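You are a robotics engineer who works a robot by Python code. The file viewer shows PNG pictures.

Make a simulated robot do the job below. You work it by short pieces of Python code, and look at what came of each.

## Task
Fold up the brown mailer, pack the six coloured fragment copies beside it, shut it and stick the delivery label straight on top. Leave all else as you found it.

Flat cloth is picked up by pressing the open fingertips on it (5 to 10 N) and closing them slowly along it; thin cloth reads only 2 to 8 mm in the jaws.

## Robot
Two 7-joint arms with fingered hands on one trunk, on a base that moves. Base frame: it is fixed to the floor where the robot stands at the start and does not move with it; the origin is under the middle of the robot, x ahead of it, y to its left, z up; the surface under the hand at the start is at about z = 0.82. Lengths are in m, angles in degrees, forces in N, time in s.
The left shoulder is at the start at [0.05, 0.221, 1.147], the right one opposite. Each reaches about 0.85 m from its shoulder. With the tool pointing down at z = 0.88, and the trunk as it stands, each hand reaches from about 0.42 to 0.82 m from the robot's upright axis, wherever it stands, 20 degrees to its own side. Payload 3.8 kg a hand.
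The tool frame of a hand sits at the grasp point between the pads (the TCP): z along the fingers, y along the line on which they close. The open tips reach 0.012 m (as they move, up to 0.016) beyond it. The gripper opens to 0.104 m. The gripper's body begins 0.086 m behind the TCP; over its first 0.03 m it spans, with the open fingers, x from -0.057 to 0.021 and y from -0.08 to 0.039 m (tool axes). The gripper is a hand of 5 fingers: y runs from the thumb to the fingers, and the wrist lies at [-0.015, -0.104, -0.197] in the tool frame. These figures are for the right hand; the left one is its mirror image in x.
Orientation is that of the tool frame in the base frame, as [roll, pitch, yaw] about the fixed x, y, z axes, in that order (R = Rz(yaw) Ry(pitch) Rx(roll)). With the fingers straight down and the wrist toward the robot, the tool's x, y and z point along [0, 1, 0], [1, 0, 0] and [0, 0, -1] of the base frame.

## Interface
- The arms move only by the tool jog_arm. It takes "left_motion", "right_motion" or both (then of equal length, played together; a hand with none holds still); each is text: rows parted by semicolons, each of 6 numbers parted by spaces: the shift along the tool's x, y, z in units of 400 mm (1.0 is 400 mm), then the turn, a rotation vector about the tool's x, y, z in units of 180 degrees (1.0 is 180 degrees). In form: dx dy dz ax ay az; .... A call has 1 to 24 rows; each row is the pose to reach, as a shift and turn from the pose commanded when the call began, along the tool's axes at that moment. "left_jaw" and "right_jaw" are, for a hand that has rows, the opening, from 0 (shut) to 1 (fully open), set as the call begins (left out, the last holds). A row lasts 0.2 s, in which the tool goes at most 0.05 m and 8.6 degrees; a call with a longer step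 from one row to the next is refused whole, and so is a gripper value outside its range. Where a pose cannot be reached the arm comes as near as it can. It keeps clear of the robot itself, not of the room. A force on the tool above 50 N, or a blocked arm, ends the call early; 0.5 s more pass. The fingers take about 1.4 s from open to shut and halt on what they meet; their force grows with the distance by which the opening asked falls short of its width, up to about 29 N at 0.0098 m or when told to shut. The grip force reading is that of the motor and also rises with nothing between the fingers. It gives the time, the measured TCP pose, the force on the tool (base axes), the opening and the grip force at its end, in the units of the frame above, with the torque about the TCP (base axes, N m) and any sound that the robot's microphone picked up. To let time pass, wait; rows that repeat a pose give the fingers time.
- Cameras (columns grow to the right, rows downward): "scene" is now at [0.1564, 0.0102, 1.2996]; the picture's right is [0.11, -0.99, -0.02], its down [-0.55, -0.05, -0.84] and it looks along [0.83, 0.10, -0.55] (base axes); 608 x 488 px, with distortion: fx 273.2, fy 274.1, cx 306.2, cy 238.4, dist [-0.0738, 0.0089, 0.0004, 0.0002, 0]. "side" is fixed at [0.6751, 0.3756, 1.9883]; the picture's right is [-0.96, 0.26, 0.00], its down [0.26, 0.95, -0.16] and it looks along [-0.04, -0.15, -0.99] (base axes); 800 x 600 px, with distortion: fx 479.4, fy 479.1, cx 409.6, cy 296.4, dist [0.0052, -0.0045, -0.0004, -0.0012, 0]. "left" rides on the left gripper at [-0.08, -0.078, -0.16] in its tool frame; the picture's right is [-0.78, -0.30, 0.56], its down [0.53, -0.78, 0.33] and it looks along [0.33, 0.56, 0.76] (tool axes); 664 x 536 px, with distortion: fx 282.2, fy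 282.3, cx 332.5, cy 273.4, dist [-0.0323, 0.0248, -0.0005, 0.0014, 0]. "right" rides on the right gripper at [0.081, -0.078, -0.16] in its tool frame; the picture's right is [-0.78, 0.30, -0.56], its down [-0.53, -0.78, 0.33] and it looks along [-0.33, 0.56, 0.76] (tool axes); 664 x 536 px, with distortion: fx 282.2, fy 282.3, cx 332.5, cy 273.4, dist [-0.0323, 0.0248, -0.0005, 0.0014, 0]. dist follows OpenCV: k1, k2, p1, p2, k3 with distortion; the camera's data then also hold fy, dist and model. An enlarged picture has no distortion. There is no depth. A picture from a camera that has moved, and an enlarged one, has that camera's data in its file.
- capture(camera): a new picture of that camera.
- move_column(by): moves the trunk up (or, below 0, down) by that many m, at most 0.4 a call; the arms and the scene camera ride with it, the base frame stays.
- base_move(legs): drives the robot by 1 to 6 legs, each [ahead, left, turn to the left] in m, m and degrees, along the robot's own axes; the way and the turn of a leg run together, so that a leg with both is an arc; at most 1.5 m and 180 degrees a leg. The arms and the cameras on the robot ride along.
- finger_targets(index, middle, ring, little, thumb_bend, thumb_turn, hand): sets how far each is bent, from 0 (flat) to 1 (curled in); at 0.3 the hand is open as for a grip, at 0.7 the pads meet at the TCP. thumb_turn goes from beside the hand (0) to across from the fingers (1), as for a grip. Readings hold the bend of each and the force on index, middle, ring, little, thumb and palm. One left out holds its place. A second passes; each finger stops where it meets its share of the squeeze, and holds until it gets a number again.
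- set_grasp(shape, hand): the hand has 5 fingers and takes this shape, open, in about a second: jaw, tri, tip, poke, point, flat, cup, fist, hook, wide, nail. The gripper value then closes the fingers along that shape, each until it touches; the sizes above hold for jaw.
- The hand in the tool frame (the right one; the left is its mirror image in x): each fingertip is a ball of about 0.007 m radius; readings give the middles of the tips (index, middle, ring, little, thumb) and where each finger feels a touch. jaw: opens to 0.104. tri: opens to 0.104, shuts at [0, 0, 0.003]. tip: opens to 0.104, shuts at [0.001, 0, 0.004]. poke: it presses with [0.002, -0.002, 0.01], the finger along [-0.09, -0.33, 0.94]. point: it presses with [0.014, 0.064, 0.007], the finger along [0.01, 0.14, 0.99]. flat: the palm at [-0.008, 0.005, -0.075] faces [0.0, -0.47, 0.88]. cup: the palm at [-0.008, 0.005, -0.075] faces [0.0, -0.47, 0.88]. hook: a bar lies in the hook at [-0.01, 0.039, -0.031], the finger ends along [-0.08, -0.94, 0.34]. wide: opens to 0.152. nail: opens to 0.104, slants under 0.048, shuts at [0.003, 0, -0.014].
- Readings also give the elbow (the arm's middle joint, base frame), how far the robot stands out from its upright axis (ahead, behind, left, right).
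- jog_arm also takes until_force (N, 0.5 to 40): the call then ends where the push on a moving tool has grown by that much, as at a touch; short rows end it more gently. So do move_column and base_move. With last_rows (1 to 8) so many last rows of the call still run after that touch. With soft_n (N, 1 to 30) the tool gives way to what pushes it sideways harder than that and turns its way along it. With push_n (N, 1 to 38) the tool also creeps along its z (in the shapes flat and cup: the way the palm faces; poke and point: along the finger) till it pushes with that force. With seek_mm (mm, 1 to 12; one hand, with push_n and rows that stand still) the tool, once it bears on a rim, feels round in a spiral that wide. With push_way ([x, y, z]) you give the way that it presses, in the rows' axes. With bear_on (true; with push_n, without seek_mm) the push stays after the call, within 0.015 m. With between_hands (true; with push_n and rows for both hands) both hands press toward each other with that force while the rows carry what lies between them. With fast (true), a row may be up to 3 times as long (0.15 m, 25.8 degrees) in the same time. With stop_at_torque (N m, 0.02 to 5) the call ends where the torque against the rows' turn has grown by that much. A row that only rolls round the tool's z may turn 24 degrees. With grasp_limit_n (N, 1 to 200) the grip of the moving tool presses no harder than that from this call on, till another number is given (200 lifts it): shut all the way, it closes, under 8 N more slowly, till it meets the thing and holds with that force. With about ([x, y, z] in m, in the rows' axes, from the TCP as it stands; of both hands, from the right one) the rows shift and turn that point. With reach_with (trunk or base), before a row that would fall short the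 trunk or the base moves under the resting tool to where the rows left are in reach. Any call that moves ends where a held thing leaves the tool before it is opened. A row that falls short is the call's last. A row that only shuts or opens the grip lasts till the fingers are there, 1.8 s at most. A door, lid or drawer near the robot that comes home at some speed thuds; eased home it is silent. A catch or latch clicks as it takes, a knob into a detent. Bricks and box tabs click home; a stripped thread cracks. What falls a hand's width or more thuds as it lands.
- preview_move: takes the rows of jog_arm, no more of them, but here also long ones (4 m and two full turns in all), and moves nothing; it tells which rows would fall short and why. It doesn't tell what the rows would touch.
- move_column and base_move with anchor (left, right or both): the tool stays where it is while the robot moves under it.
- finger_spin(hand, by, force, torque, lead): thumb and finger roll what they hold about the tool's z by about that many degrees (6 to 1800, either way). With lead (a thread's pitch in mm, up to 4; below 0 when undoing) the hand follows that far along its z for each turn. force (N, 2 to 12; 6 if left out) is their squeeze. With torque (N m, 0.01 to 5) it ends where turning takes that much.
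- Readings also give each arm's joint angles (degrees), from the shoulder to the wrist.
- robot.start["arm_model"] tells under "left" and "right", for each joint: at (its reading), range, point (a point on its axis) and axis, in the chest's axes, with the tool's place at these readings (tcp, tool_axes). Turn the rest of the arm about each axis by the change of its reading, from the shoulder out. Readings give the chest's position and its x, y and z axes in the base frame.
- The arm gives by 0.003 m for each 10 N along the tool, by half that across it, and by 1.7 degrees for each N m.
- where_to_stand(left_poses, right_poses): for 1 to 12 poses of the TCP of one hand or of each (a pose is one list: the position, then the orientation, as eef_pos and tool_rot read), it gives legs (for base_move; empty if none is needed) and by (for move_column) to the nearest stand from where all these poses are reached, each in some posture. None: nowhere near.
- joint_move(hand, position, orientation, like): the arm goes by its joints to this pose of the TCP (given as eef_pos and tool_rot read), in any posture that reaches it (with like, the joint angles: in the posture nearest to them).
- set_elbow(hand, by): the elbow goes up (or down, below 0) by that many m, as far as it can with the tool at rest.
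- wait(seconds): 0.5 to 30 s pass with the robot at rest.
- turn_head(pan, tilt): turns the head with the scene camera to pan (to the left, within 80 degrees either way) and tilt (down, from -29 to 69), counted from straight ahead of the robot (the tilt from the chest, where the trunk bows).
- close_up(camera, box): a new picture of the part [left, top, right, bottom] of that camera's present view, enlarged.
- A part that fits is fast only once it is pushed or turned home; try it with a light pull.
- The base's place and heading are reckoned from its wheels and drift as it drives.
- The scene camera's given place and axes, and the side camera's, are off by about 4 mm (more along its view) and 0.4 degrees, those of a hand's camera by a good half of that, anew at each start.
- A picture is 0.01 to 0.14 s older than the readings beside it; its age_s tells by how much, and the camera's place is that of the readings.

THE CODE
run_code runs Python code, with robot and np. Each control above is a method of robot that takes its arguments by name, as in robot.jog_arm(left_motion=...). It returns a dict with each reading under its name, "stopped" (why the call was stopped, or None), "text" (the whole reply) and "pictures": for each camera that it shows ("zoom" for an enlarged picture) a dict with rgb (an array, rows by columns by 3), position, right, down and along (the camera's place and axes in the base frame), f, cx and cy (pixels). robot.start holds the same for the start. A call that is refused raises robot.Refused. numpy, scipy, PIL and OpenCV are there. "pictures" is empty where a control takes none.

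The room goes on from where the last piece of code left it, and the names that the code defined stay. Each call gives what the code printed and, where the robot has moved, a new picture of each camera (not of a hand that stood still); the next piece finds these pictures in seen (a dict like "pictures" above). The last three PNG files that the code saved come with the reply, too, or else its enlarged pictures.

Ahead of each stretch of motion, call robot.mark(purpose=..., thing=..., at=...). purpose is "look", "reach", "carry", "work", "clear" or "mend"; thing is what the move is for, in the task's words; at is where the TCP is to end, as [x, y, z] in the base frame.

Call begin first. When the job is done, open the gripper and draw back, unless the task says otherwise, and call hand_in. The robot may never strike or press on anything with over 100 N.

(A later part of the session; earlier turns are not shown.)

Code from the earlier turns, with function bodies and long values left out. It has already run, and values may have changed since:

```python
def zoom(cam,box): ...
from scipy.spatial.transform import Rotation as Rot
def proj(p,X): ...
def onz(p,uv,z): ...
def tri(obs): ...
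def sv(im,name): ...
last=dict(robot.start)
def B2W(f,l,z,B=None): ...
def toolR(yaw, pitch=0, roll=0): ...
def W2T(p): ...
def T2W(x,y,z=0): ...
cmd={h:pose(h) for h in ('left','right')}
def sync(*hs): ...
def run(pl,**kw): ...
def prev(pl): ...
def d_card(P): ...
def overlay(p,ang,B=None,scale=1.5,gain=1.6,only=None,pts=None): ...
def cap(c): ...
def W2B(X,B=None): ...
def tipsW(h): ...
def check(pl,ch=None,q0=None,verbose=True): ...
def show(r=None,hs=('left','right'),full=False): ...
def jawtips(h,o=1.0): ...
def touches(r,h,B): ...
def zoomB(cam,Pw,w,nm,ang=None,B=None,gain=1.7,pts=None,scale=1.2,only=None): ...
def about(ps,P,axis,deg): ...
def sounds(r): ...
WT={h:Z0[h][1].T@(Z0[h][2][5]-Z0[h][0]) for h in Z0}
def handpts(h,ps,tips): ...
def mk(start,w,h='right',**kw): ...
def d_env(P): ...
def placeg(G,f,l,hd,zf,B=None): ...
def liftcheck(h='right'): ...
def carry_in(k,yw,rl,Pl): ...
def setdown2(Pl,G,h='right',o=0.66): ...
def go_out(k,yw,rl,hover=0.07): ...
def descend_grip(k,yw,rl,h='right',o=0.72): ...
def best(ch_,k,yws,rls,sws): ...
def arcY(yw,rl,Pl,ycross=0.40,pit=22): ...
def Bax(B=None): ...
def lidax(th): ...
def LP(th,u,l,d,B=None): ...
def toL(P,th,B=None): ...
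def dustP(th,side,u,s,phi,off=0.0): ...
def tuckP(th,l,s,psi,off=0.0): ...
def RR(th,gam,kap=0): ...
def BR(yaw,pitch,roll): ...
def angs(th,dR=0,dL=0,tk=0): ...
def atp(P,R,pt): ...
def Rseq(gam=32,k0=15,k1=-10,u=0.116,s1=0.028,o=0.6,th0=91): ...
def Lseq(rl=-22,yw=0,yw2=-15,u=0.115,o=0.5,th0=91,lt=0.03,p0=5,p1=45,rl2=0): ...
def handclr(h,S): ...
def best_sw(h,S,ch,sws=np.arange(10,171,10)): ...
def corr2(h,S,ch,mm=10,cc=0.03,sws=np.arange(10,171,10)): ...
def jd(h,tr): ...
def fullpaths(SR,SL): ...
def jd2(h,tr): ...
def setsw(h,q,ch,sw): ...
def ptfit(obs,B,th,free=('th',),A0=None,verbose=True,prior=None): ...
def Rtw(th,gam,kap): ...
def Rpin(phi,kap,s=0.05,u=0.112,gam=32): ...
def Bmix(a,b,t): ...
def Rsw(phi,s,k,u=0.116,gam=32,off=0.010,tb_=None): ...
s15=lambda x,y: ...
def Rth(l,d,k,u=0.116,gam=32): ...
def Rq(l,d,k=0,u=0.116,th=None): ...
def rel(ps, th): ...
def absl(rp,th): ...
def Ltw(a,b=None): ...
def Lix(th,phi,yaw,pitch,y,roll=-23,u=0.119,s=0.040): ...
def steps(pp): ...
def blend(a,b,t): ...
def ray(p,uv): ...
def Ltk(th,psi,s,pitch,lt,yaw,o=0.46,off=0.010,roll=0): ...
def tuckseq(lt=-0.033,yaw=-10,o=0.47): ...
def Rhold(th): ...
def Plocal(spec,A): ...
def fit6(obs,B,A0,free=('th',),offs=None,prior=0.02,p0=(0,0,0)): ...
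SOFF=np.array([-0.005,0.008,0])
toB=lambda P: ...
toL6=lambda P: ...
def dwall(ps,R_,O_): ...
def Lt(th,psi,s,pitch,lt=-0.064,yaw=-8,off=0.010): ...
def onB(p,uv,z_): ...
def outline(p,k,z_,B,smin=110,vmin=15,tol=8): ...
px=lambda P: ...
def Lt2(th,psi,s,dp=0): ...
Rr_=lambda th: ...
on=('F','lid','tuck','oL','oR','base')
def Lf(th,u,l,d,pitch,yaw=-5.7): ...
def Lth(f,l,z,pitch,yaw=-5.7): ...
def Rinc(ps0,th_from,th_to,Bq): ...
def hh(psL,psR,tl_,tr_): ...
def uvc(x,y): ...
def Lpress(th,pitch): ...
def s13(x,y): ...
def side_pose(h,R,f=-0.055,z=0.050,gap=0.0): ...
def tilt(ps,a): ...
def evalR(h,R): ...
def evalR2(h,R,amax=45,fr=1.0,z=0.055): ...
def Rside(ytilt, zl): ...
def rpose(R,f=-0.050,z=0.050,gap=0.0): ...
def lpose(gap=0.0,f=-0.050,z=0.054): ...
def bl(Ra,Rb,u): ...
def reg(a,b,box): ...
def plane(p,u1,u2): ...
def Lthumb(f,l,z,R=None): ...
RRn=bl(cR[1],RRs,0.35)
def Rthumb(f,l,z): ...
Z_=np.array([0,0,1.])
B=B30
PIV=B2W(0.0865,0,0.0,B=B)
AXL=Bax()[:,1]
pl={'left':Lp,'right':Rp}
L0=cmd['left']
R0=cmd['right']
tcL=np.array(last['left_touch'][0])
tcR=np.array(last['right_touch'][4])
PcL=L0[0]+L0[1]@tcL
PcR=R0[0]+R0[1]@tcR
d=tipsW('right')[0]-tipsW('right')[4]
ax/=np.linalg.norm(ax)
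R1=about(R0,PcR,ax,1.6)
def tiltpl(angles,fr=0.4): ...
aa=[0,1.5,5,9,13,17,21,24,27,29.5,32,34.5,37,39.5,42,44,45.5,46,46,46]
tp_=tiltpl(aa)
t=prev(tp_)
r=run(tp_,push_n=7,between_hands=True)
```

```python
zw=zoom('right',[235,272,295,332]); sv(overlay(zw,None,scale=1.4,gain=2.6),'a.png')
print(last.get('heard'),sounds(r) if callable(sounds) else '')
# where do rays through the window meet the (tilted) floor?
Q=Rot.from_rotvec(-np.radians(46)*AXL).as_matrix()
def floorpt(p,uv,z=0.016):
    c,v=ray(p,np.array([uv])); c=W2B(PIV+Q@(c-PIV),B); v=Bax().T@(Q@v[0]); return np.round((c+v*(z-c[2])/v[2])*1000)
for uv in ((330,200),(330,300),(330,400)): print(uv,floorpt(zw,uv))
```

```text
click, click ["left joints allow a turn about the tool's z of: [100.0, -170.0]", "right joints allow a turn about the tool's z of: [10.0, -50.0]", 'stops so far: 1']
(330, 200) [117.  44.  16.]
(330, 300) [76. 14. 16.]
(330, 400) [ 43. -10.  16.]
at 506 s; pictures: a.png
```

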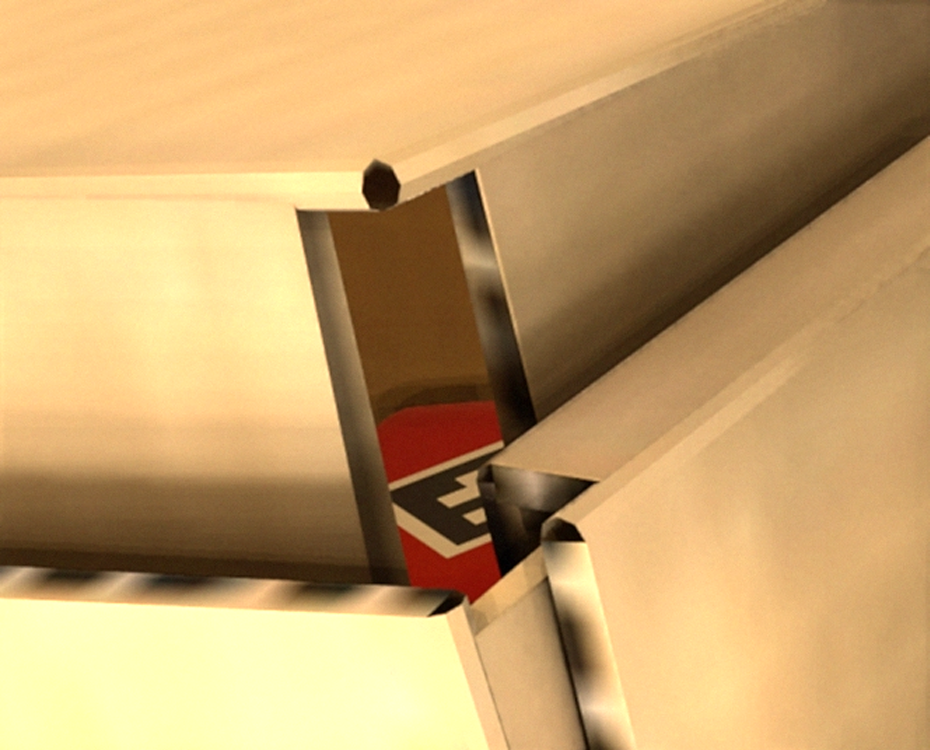

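```python
sync()
ab=[44,40,35,29,23,17,12,8,4.5,2,0.6,0]
pb=tiltpl(ab); pe=tiltpl([46])
for h in pb:
    dP=cmd[h][0]-pe[h][0][0]; print(h,np.round(Bax().T@dP*1000,1),np.degrees(Rot.from_matrix(cmd[h][1]@pe[h][0][1].T).magnitude()))
    dl=AXL*(dP@AXL); pb[h]=[(p+dl+(dP-dl)*0.5,R) for p,R in pb[h]]
t=prev(pb); assert t.startswith('every row'),t
robot.mark(purpose='mend',thing='mailer: lay it flat again',at=[float(x) for x in pb['right'][-1][0]])
r=run(pb,push_n=6,between_hands=True); show(r); touches(r,'left',B); touches(r,'right',B)
pR=zoom('right',[20,220,420,480]); sv(overlay(pR,angs(5.3,103,90,88),B,scale=1.5,gain=1.8,only=on),'a.png')
zs=zoomB('side',B2W(-0.0,0,0.05,B=B),95,'b.png',None,gain=1.7,scale=1.3)
```

```text
left [-1.   0.6 -0.4] 0.44111720816801836
right [ 0.7 -0.8 -2. ] 0.2862187255466101
t 509.1 stopped: None {}
  left [0.3621, 0.4798, 0.8758] [137.9, 0.1, 92.7] F [-0.4, 5.4, 0.3] w 0.0 ff [5.0, 0.0, 0.0, 0.0, 0.1, 0.1] q [20, 53, -61, 86, -86, -28, 143] elbT [-0.042, 0.551, 1.141]
  right [0.4472, 0.2061, 0.8788] [127.5, -45.5, 145.4] F [1.8, -5.6, 2.0] w 0.0335 ff [2.0, 0.0, 0.0, 0.0, 4.7, 0.0] q [35, 34, -82, 65, 60, 39, 41] elbT [0.185, -0.218, 1.112]
  >> ['stops so far: 1']
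  touch left 0 [-0.0573  0.1319  0.0734] 5.0
  touch right 0 [-0.0296 -0.1274  0.075 ] 2.0
  touch right 4 [-0.071  -0.128   0.0428] 4.7
at 509 s; pictures: scene, right, left, side, a.png, b.png
```

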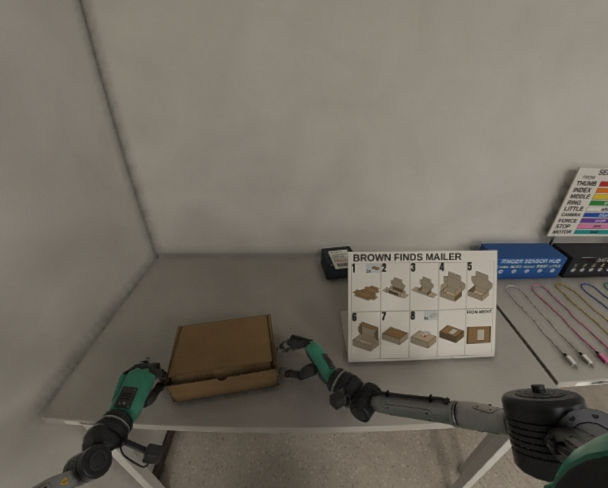

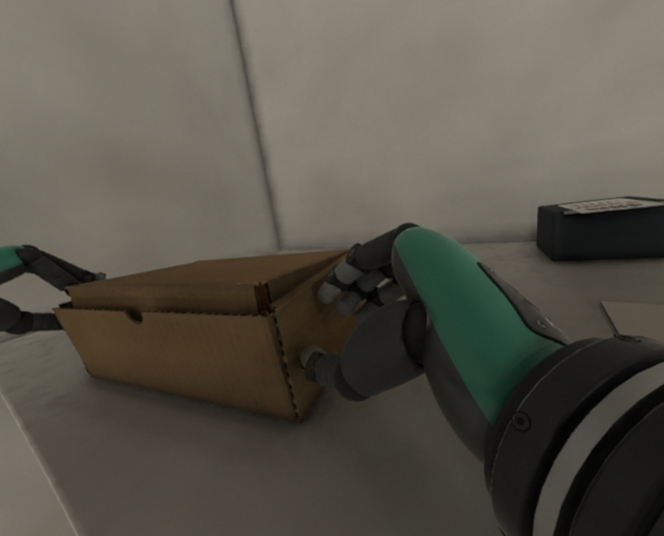

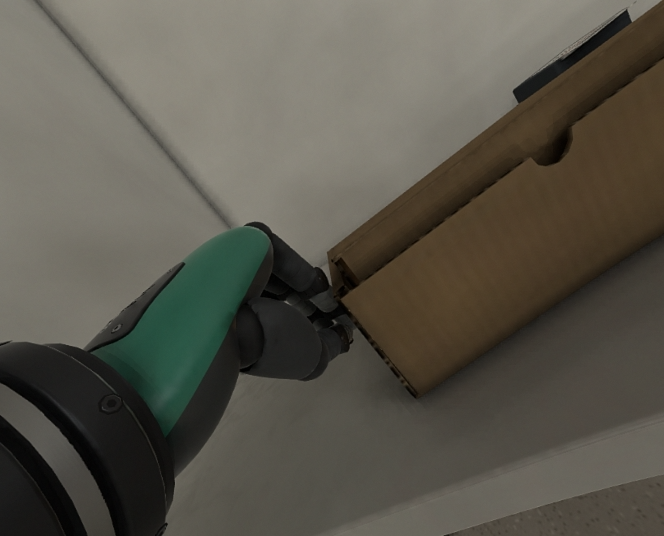

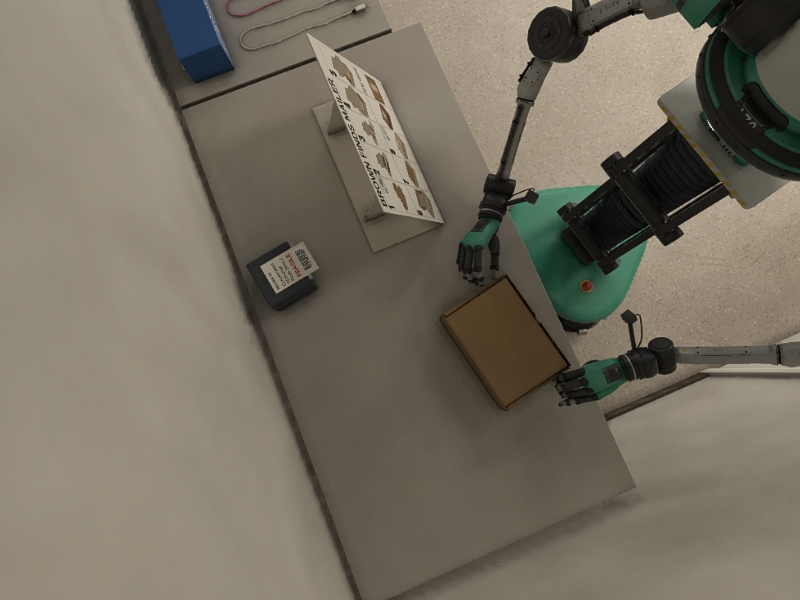

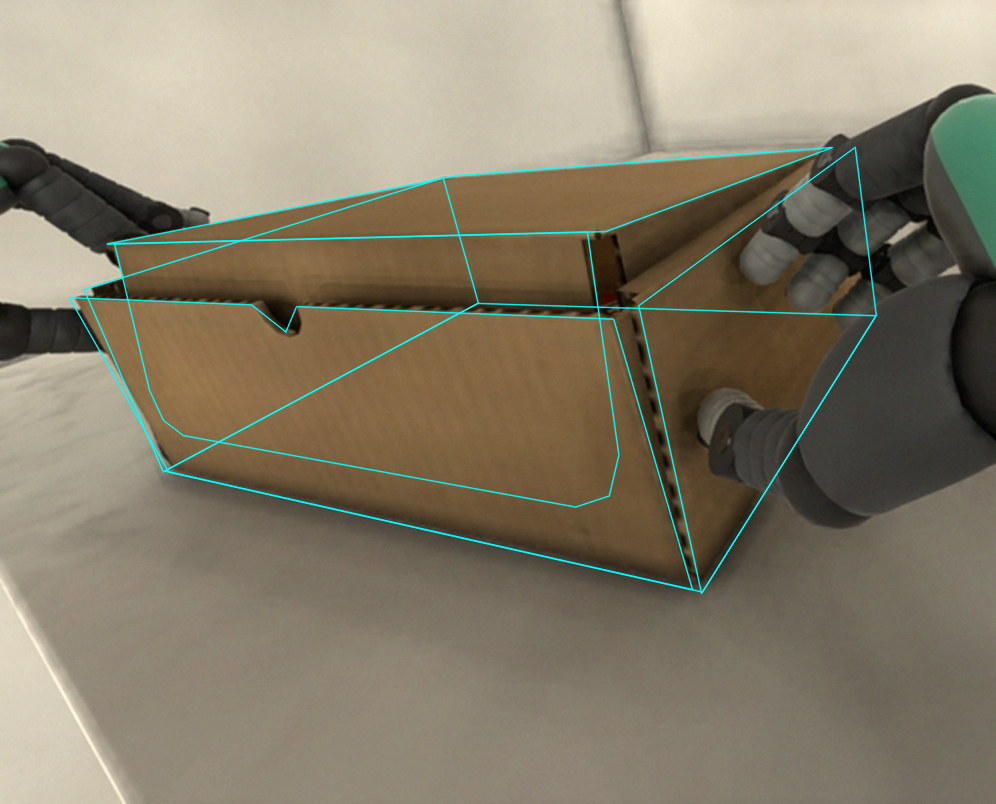

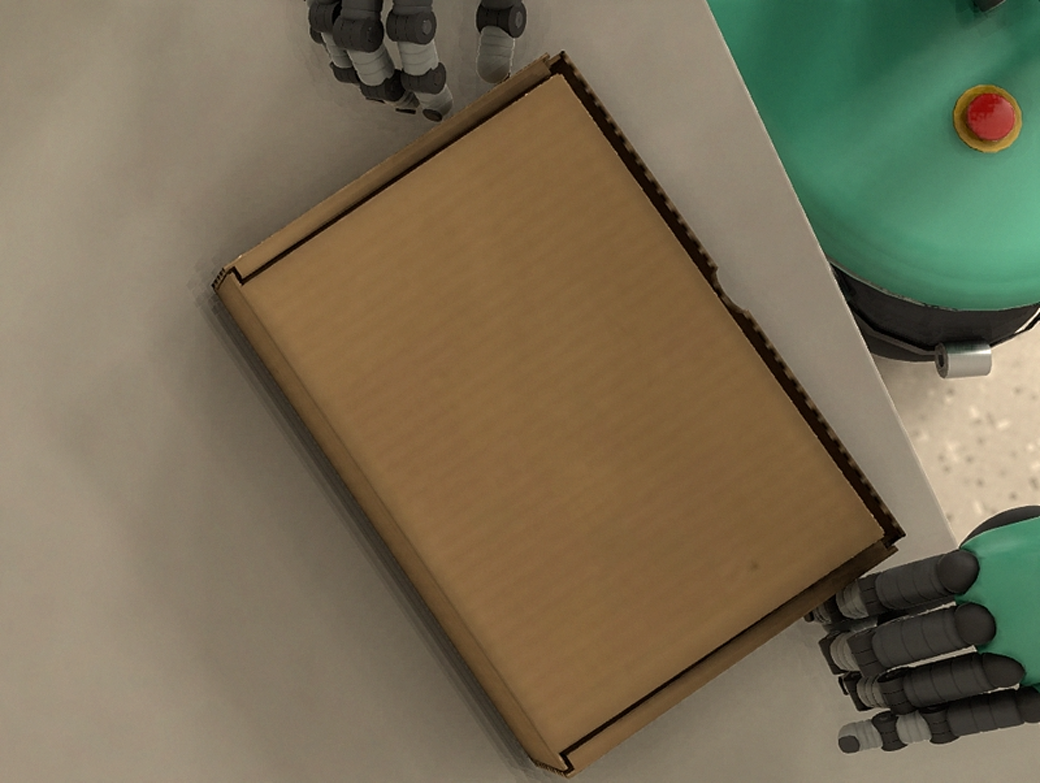

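```python
sync(); cL=cmd['left']; cR=cmd['right']; Lx=AXL; F_=Bax()[:,0]
RLp=BR(-12,32,0); t35=jawtips('left',0.36)
def Lth2(f,l,z): return atp(B2W(f,l,z,B=B),RLp,t35[4])
wL=[(cL[0]+Lx*0.022+Z_*0.004,cL[1]),(cL[0]+Lx*0.028+Z_*0.050,bl(cL[1],RLp,0.4)),Lth2(-0.062,0.125,0.128),Lth2(-0.054,0.070,0.124),Lth2(-0.053,0.060,0.110)]
Lp=mk(cL,wL,h='left',step=0.03)
Rv=(B2W(-0.050,-0.190,0.140,B=B),bl(cR[1],RRn,0.8))
Rp=mk(cR,[(cR[0]-Lx*0.025+Z_*0.004,cR[1]),Rv],h='right',n=len(Lp))
pl={'left':Lp,'right':Rp}; print(steps([cL]+Lp)); print(steps([cR]+Rp))
A0=angs(5.3,103,90,88)
handclr('left',[dict(ps=a,A=A0,o=min(0.36,0.14*i)) for i,a in enumerate(Lp)]+[dict(ps=Lth2(-0.054,0.06,0.0935),A=angs(0,103,90,88),o=0.36)])
handclr('right',[dict(ps=a,A=A0,o=0.34) for a in Rp[::2]])
check(pl); t=prev(pl); print(t[:40])
```

```text
[(0.013, 0.0), (0.023, 1.8), (0.027, 2.0), (0.026, 2.7), (0.027, 2.1), (0.026, 1.8), (0.027, 0.0), (0.026, 0.0), (0.013, 0.0)]
[(0.007, 0.0), (0.014, 0.0), (0.013, 1.7), (0.014, 2.1), (0.014, 1.7), (0.014, 1.4), (0.014, 1.3), (0.014, 1.2), (0.007, 0.5)]
   [0.417 0.444 0.877] wr [0.21 0.48 0.95] {'oL': (12, 'f0'), 'iL': (19, 'f0'), 'lid': (23, 'f0'), 'dL': (23, 'f0'), 'F': (31, 'thumb'), 'tuck': (32, 'f0')}
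   [0.415 0.456 0.897] wr [0.21 0.49 0.98] {'oL': (25, 'f0'), 'iL': (32, 'f0'), 'lid': (34, 'f0'), 'dL': (34, 'f0')}
   [0.415 0.458 0.923] wr [0.21 0.49 1.01] {}
   [0.42  0.447 0.946] wr [0.22 0.47 1.04] {}
   [0.429 0.426 0.96 ] wr [0.23 0.45 1.07] {'lid': (27, 'thumb'), 'dL': (27, 'thumb'), 'tuck': (32, 'thumb'), 'oL': (34, 'thumb')}
   [0.438 0.402 0.964] wr [0.25 0.42 1.08] {'lid': (22, 'thumb'), 'dL': (22, 'thumb'), 'tuck': (25, 'thumb')}
   [0.446 0.377 0.963] wr [0.25 0.4  1.08] {'lid': (21, 'thumb'), 'tuck': (26, 'thumb'), 'dL': (30, 'thumb')}
   [0.454 0.352 0.958] wr [0.26 0.38 1.07] {'lid': (16, 'thumb'), 'tuck': (23, 'thumb')}
   [0.456 0.346 0.946] wr [0.26 0.37 1.06] {'lid': (5, 'thumb'), 'tuck': (13, 'thumb'), 'F': (34, 'thumb')}
   [0.455 0.346 0.93 ] wr [0.26 0.37 1.04] {'lid': (1, 'thumb'), 'tuck': (12, 'thumb'), 'F': (19, 'thumb')}
   [0.471 0.142 0.879] wr [ 0.35 -0.05  0.89] {'oR': (6, 'thumb'), 'iR': (13, 'thumb'), 'F': (15, 'thumb'), 'dR': (21, 'f0'), 'lid': (23, 'f0'), 'tuck': (25, 'thumb')}
   [0.475 0.117 0.888] wr [ 0.36 -0.07  0.9 ] {'oR': (31, 'f0')}
   [0.478 0.106 0.912] wr [ 0.36 -0.09  0.92] {}
   [0.479 0.102 0.939] wr [ 0.37 -0.09  0.94] {}
   [0.479 0.101 0.96 ] wr [ 0.37 -0.1   0.96] {}
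9 rows {'ik_left': (-0.0, 8, 0.0), 'lim_left': (25.616, 0), 'ik_right': (-0.0, 8, 0.0), 'lim_right': (57.299, 0), 'wall': (0.104, 3, 'left', 'elbow'), 'backwall': (0.477, 8, 'right', 'f3'), 'card': (0.046, 3, 'right', 'f3'), 'table': (0.035, 0, 'right', 'j6'), 'hands': (0.212, 8, 'f0', 'f0')} {'left': [37, 51, -71, 102, -23, -36, 88], 'right': [41, 48, -83, 79, 55, 40, 42]}
every row is in reach
left fingertips at
at 509 s; pictures: scene, side
```

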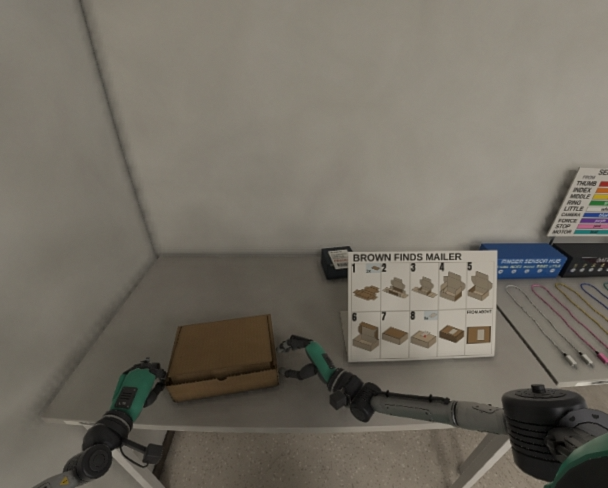

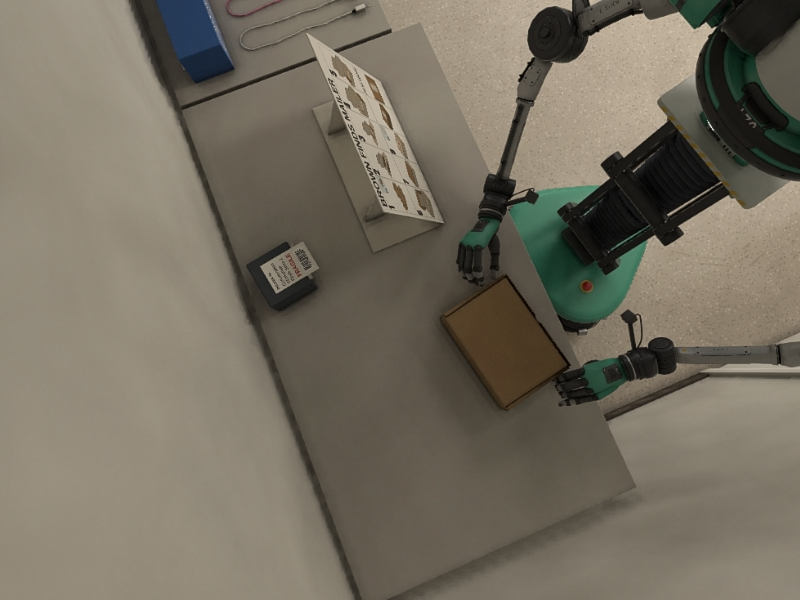

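```python
robot.mark(purpose='reach',thing='lid of the mailer',at=[float(x) for x in Lp[-1][0]])
r=run(pl,left_jaw=0.36); show(r); sync()
tb_=np.array(last['left_fingertips'][4]); c0=cmd['left']; X=W2B(c0[0]+c0[1]@tb_,B); print(np.round(X*1000,1))
zt=0.0935-0.0035
Lp=[(c0[0]+Z_*(zt-X[2])*u-F_*0.001*u,c0[1]) for u in (0.2,0.45,0.7,0.88,1.0,1.0)]
robot.mark(purpose='work',thing='lid of the mailer (press shut)',at=[float(x) for x in Lp[-1][0]])
r=run({'left':Lp},until_force=9); show(r); touches(r,'left',B); print(r.get('left_mean force'))
pR=zoom('right',[40,280,440,536]); sv(overlay(pR,None,B,scale=1.8,gain=1.8,only=on),'a.png')
u=proj(cap('right'),np.array([B2W(-0.082,-0.12,0.085,B=B)]))[0]
zr9=zoom('right',[int(u[0])-60,int(u[1])-50,int(u[0])+60,int(u[1])+50]); sv(overlay(zr9,angs(0,103,90,88),B,scale=1.3,gain=2.2,only=('F','oR','lid')),'b.png')
```

```text
t 511.4 stopped: None {}
  left [0.4089, 0.398, 0.9452] [147.9, 0.4, 94.2] F [-0.7, 0.4, 0.1] w 0.0365 ff [0.0, 0.0, 0.0, 0.1, 0.0, 0.0] q [38, 51, -72, 102, -24, -36, 89] elbT [0.01, 0.555, 1.166]
  right [0.4613, 0.1628, 0.958] [121.2, -38.0, 153.4] F [-0.3, 0.4, 0.5] w 0.0344 ff [0.0, 0.0, 0.1, 0.1, 0.0, 0.0] q [39, 47, -81, 79, 54, 39, 42] elbT [0.18, -0.276, 1.156]
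  >> ['stops so far: 1']
[-53.1  57.8 108.1]
t 513.2 stopped: None {}
  left [0.4075, 0.398, 0.9265] [147.9, 0.5, 94.3] F [0.2, 0.3, 1.8] w 0.0392 ff [0.0, 0.0, 0.0, 0.0, 1.9, 0.0] q [37, 50, -72, 100, -28, -35, 93] elbT [0.013, 0.551, 1.158]
  right [0.4614, 0.1626, 0.9584] [121.0, -38.0, 153.7] F [-0.4, 0.2, -1.3] w 0.0344 ff [0.0, 0.0, 0.1, 0.0, 0.1, 0.1] q [39, 47, -81, 79, 54, 39, 42] elbT [0.18, -0.276, 1.156]
  >> ['stops so far: 1']
  touch left 4 [-0.0535  0.0529  0.0818] 1.9
None
at 513 s; pictures: scene, right, left, side, a.png, b.png
```

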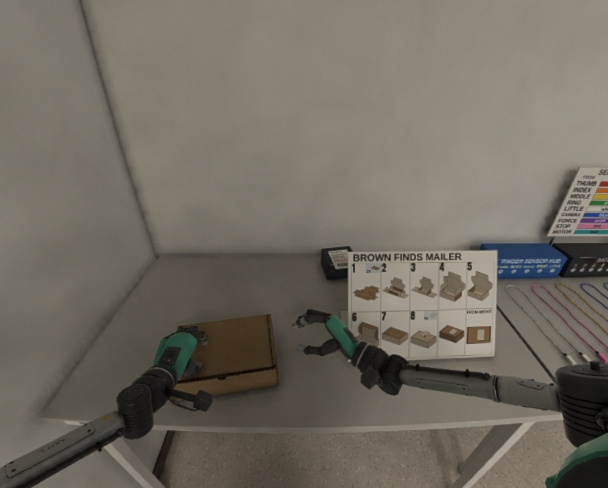

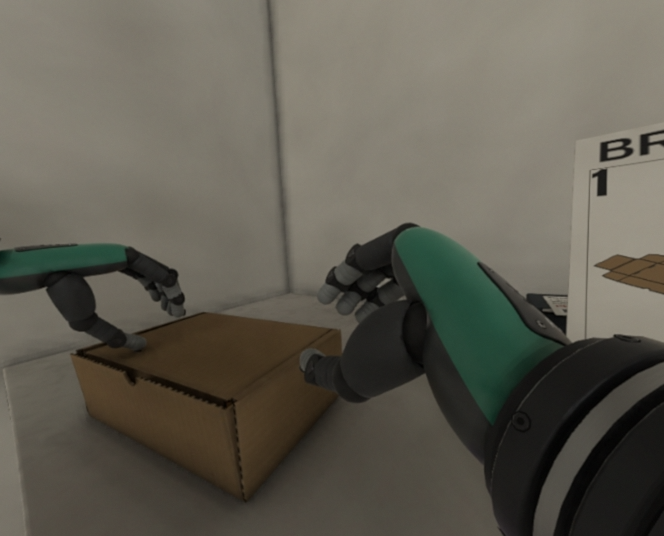

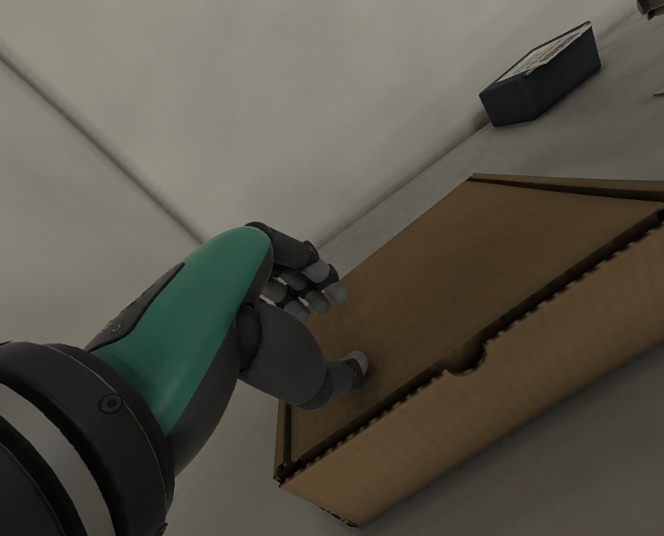

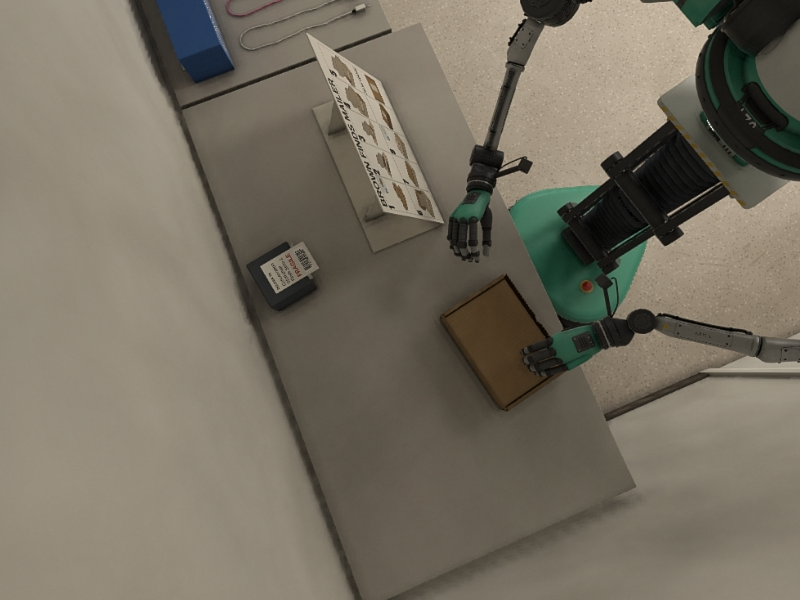

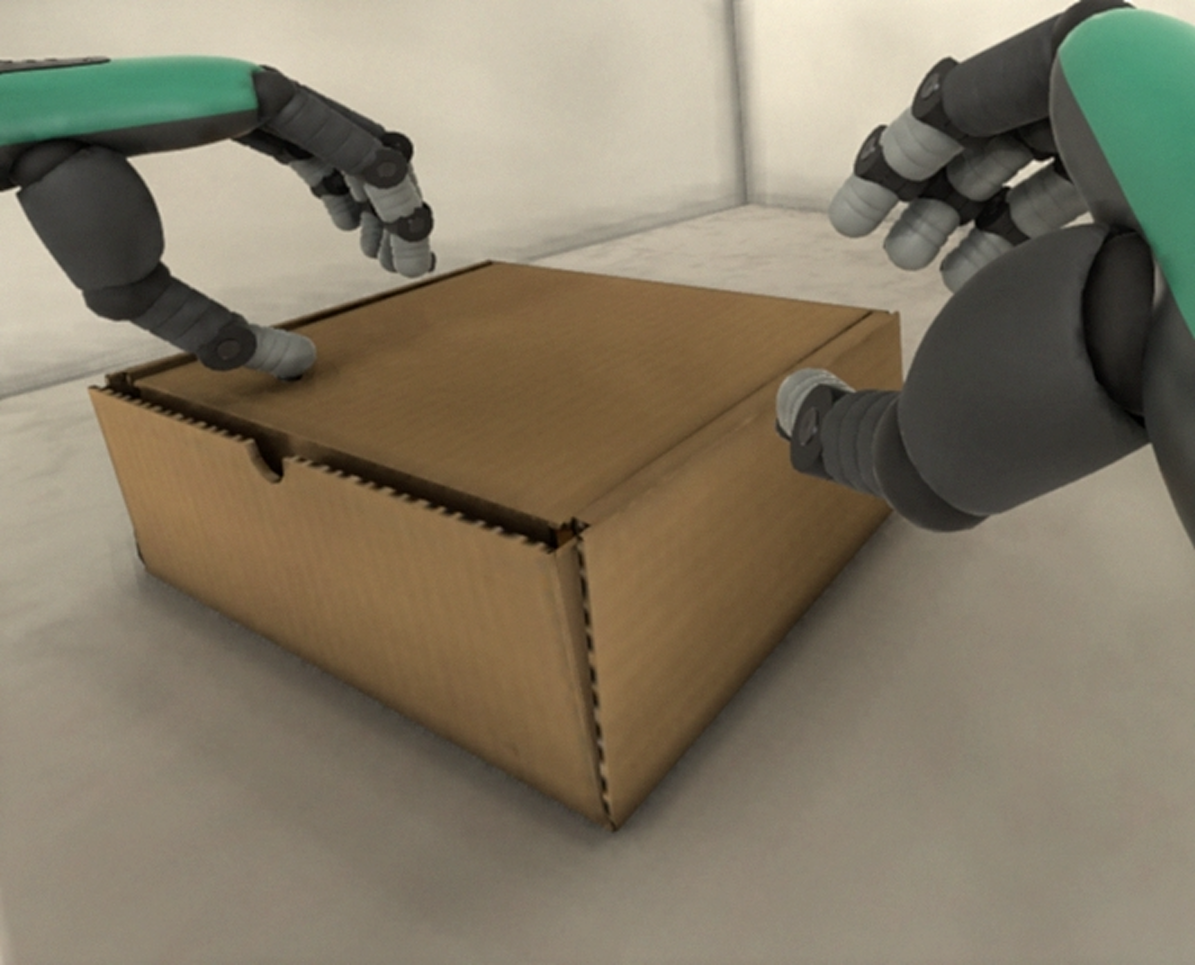

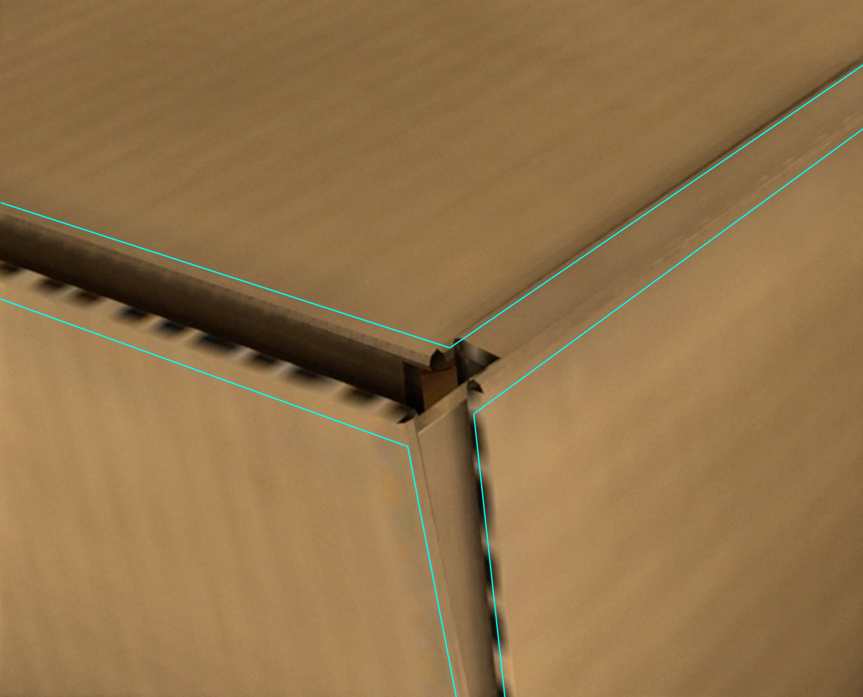

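```python
zl=zoom('left',[470,10,610,130]); zs=zoom('side',[238,228,334,318]); zc=zoom('scene',[315,240,360,284])
sv(overlay(zl,None,scale=1.6,gain=2.0),'a.png'); sv(overlay(zs,None,scale=1.3,gain=1.6),'b.png')
sv(overlay(zc,None,scale=1.3,gain=1.8),'c.png'); print(SOFF)
```

```text
[-0.005  0.008  0.   ]
at 513 s; pictures: a.png, b.png, c.png
```

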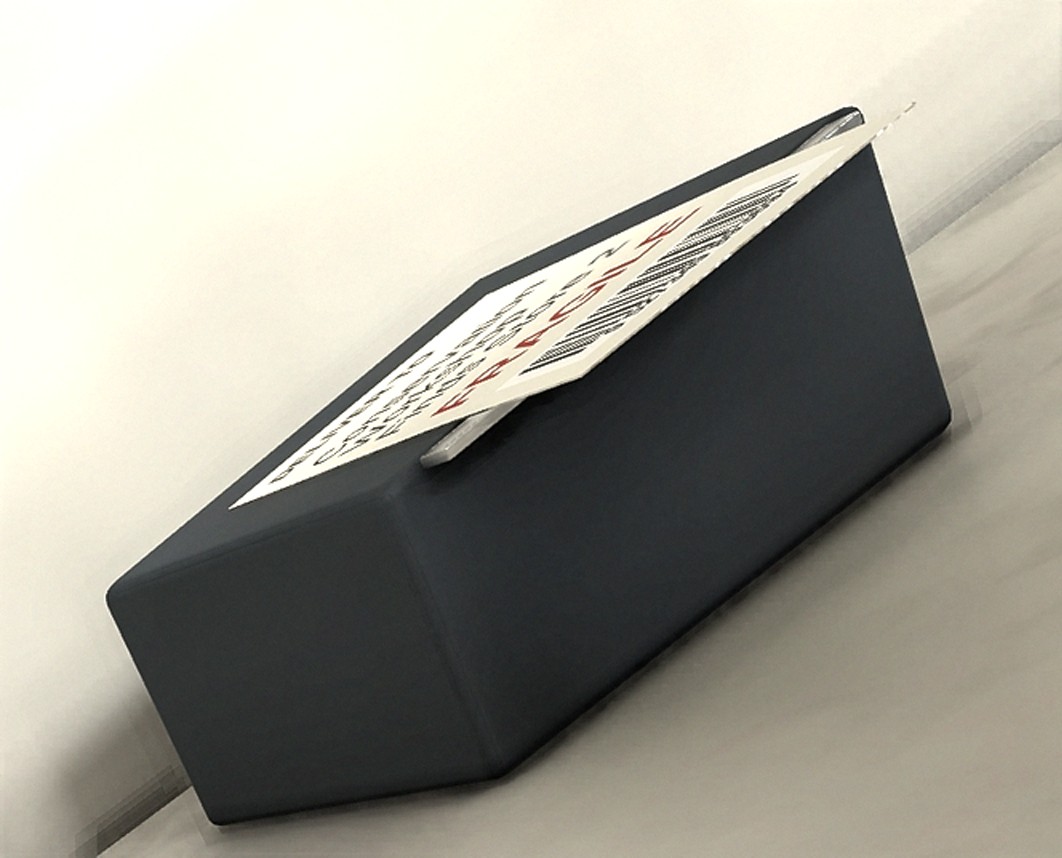

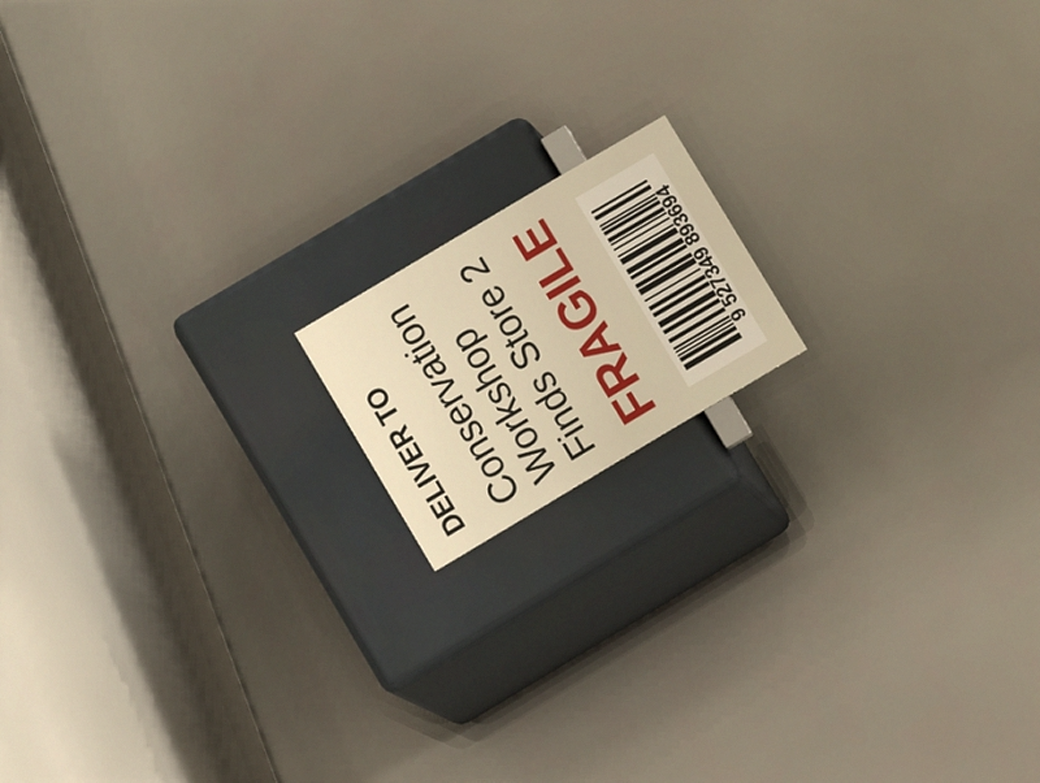

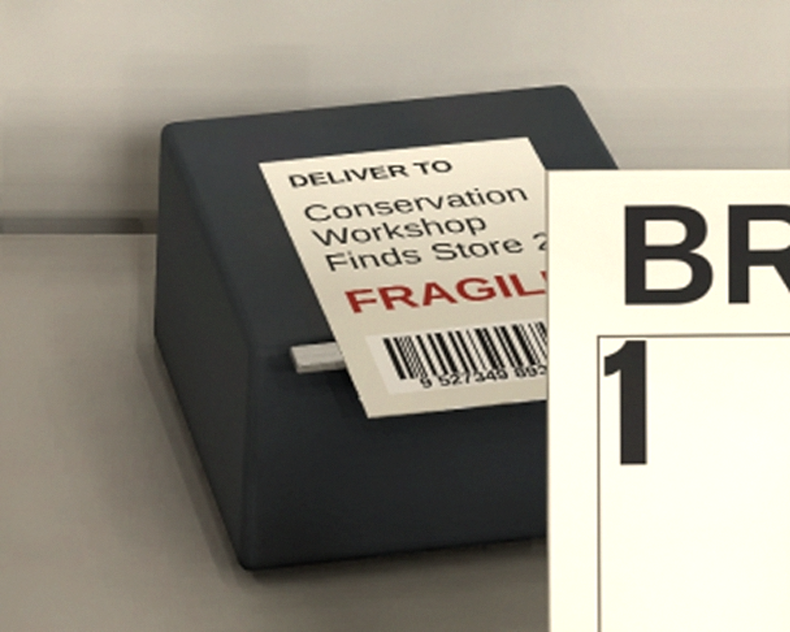

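```python
show()
def sS(x,y,s): return (np.array([x,y],float)+0.5)/s-0.5
cs={'farL':((229,508),(436,571),(259,163)),'nearL':((580,378),(807,350),(368,418)),'nearR':((915,102),(665,115),None),'farR':((485,294),(295,333),(528,137))}
LAB={}
for k,(a,b,c) in cs.items():
    zs2=dict(zs); zs2['position']=np.array(zs['position'])-SOFF
    X,e=tri([(zl,sS(*a,1.6)),(zs2,sS(*b,1.3))]); LAB[k]=X
    print(k,np.round(W2T(X),4),e,'side only on z=.896',np.round(W2T(onz(zs2,np.array([sS(*b,1.3)]),0.896)[0]),4))
print([round(float(np.linalg.norm(LAB[a]-LAB[b])),4) for a,b in (('farL','nearL'),('farR','nearR'),('farL','farR'),('nearL','nearR'))])
for nm,uv in (('lipL front',(751,436)),('lipL back',(728,446)),('lipR front',(565,126))): print(nm,np.round(W2T(onz(zs2,np.array([sS(*uv,1.3)]),0.895)[0]),4))
```

```text
t 513.2 stopped: None {'heard': 'click, click'}
  left [0.4075, 0.398, 0.9265] [147.9, 0.5, 94.3] F [0.2, 0.3, 1.8] w 0.0392 ff [0.0, 0.0, 0.0, 0.0, 1.9, 0.0] q [37, 50, -72, 100, -28, -35, 93] elbT [0.013, 0.551, 1.158]
  right [0.4614, 0.1626, 0.9584] [121.0, -38.0, 153.7] F [-0.4, 0.2, -1.3] w 0.0344 ff [0.0, 0.0, 0.1, 0.0, 0.1, 0.1] q [39, 47, -81, 79, 54, 39, 42] elbT [0.18, -0.276, 1.156]
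  >> ['stops so far: 1']
farL [ 0.9337 -0.0112  0.8936] [0.0069, 0.0069] side only on z=.896 [ 0.9356 -0.004   0.896 ]
nearL [ 0.8212 -0.0285  0.8919] [0.0055, 0.0055] side only on z=.896 [ 0.8232 -0.0223  0.896 ]
nearR [ 0.833  -0.1044  0.892 ] [0.006, 0.006] side only on z=.896 [ 0.8355 -0.0977  0.896 ]
farR [ 0.946  -0.0868  0.8934] [0.0071, 0.0071] side only on z=.896 [ 0.9483 -0.0793  0.896 ]
[0.1139, 0.1144, 0.0766, 0.0768]
lipL front [ 0.8455 -0.0063  0.895 ]
lipL back [ 0.8522 -0.0061  0.895 ]
lipR front [ 0.8617 -0.1056  0.895 ]
at 513 s; pictures: none, as the robot has not moved
```

```python
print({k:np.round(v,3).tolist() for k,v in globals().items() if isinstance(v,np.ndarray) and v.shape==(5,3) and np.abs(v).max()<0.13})
LN=np.r_[T2W(0.829,-0.0615)[:2],0.895]; LH=9.2+7.2
def lax(hd=None):
    a=np.radians(LH if hd is None else hd); return np.array([np.cos(a),np.sin(a),0]),np.array([-np.sin(a),np.cos(a),0])
def Rpick(gam,beta,hd=None):
    e,v=lax(hd); return Rot.from_rotvec(np.radians(beta)*v).as_matrix()@toolR((LH if hd is None else hd)+gam,90,0)
pin0=np.array([0.001,0,0.003])
def Ppick(gam,beta,a=0.011,v_=0.016,dz=0.0):
    e,v=lax(); return atp(LN+e*a+v*v_+Z_*dz,Rpick(gam,beta),pin0)
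def Pplace(gam,beta=24,a=0.011,v_=0.016,up=0.0):
    e,v=lax(B[1]); far=B2W(0.057,-0.019,0.0845+up,B=B); s=0.114-a; b=np.radians(beta)
    return atp(far-e*s*np.cos(b)+Z_*s*np.sin(b)+v*v_,Rpick(gam,beta,B[1]),pin0)
ttri=jawtips('left',0.3); ttri[2:4]=jawtips('left',1.0)[2:4]
for gam in (-40,-48,-56):
    for beta in (26,32,38):
        ps=Ppick(gam,beta); P,rr,nm=handpts('left',ps,ttri); T=W2T(P)
        body=~np.isin(nm,['f0','f1','f2','f3','thumb'])
        d=d_env(P)-rr; w=W2T(ps[0]+ps[1]@WT['left'])
        print(gam,beta,'wrist',np.round(w,3),'table',round((P[:,2]-rr-0.82).min(),3),nm[(P[:,2]-rr).argmin()],'card',round((d_card(P)-rr).min(),3),nm[(d_card(P)-rr).argmin()],'env body',round(d[body].min(),3),nm[body][d[body].argmin()],'cam',np.round(T[nm=='cam'][0],3))
```

```text
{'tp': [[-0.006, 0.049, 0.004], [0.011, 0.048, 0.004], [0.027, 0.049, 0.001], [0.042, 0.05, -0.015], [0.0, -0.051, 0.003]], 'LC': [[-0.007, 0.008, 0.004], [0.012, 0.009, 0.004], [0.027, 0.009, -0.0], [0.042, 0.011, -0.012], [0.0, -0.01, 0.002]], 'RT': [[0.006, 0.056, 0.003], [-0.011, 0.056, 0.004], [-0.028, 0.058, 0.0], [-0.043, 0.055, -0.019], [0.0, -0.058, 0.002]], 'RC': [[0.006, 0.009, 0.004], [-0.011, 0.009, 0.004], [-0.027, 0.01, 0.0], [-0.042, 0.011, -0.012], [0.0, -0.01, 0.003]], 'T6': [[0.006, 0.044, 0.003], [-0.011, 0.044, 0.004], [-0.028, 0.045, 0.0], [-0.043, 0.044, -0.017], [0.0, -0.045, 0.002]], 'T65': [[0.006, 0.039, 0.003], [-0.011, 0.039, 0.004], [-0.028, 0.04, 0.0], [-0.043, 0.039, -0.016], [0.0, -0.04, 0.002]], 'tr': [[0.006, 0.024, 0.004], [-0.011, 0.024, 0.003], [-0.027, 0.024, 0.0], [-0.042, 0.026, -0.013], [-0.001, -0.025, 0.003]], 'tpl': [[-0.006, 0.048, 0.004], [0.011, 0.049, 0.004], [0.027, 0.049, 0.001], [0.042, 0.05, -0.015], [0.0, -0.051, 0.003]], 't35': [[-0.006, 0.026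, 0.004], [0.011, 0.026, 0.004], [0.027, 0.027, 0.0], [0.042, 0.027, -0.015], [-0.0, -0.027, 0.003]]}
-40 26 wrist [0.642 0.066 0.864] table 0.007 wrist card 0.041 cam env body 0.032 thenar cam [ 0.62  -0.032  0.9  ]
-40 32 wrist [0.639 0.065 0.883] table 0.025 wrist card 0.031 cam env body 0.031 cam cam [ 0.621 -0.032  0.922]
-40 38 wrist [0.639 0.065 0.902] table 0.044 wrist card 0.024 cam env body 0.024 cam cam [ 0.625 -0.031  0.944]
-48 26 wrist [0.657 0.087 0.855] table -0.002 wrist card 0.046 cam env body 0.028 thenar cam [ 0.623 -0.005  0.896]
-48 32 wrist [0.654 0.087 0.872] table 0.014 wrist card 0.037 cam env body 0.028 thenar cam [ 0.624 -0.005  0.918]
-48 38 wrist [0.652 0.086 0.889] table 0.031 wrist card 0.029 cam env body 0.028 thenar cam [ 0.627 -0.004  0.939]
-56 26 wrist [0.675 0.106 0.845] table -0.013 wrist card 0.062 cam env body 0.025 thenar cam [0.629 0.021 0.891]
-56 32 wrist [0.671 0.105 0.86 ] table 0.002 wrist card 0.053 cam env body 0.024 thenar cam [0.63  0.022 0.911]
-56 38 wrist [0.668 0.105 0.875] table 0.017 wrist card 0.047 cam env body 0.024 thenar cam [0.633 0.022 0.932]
at 513 s; pictures: none, as the robot has not moved
```

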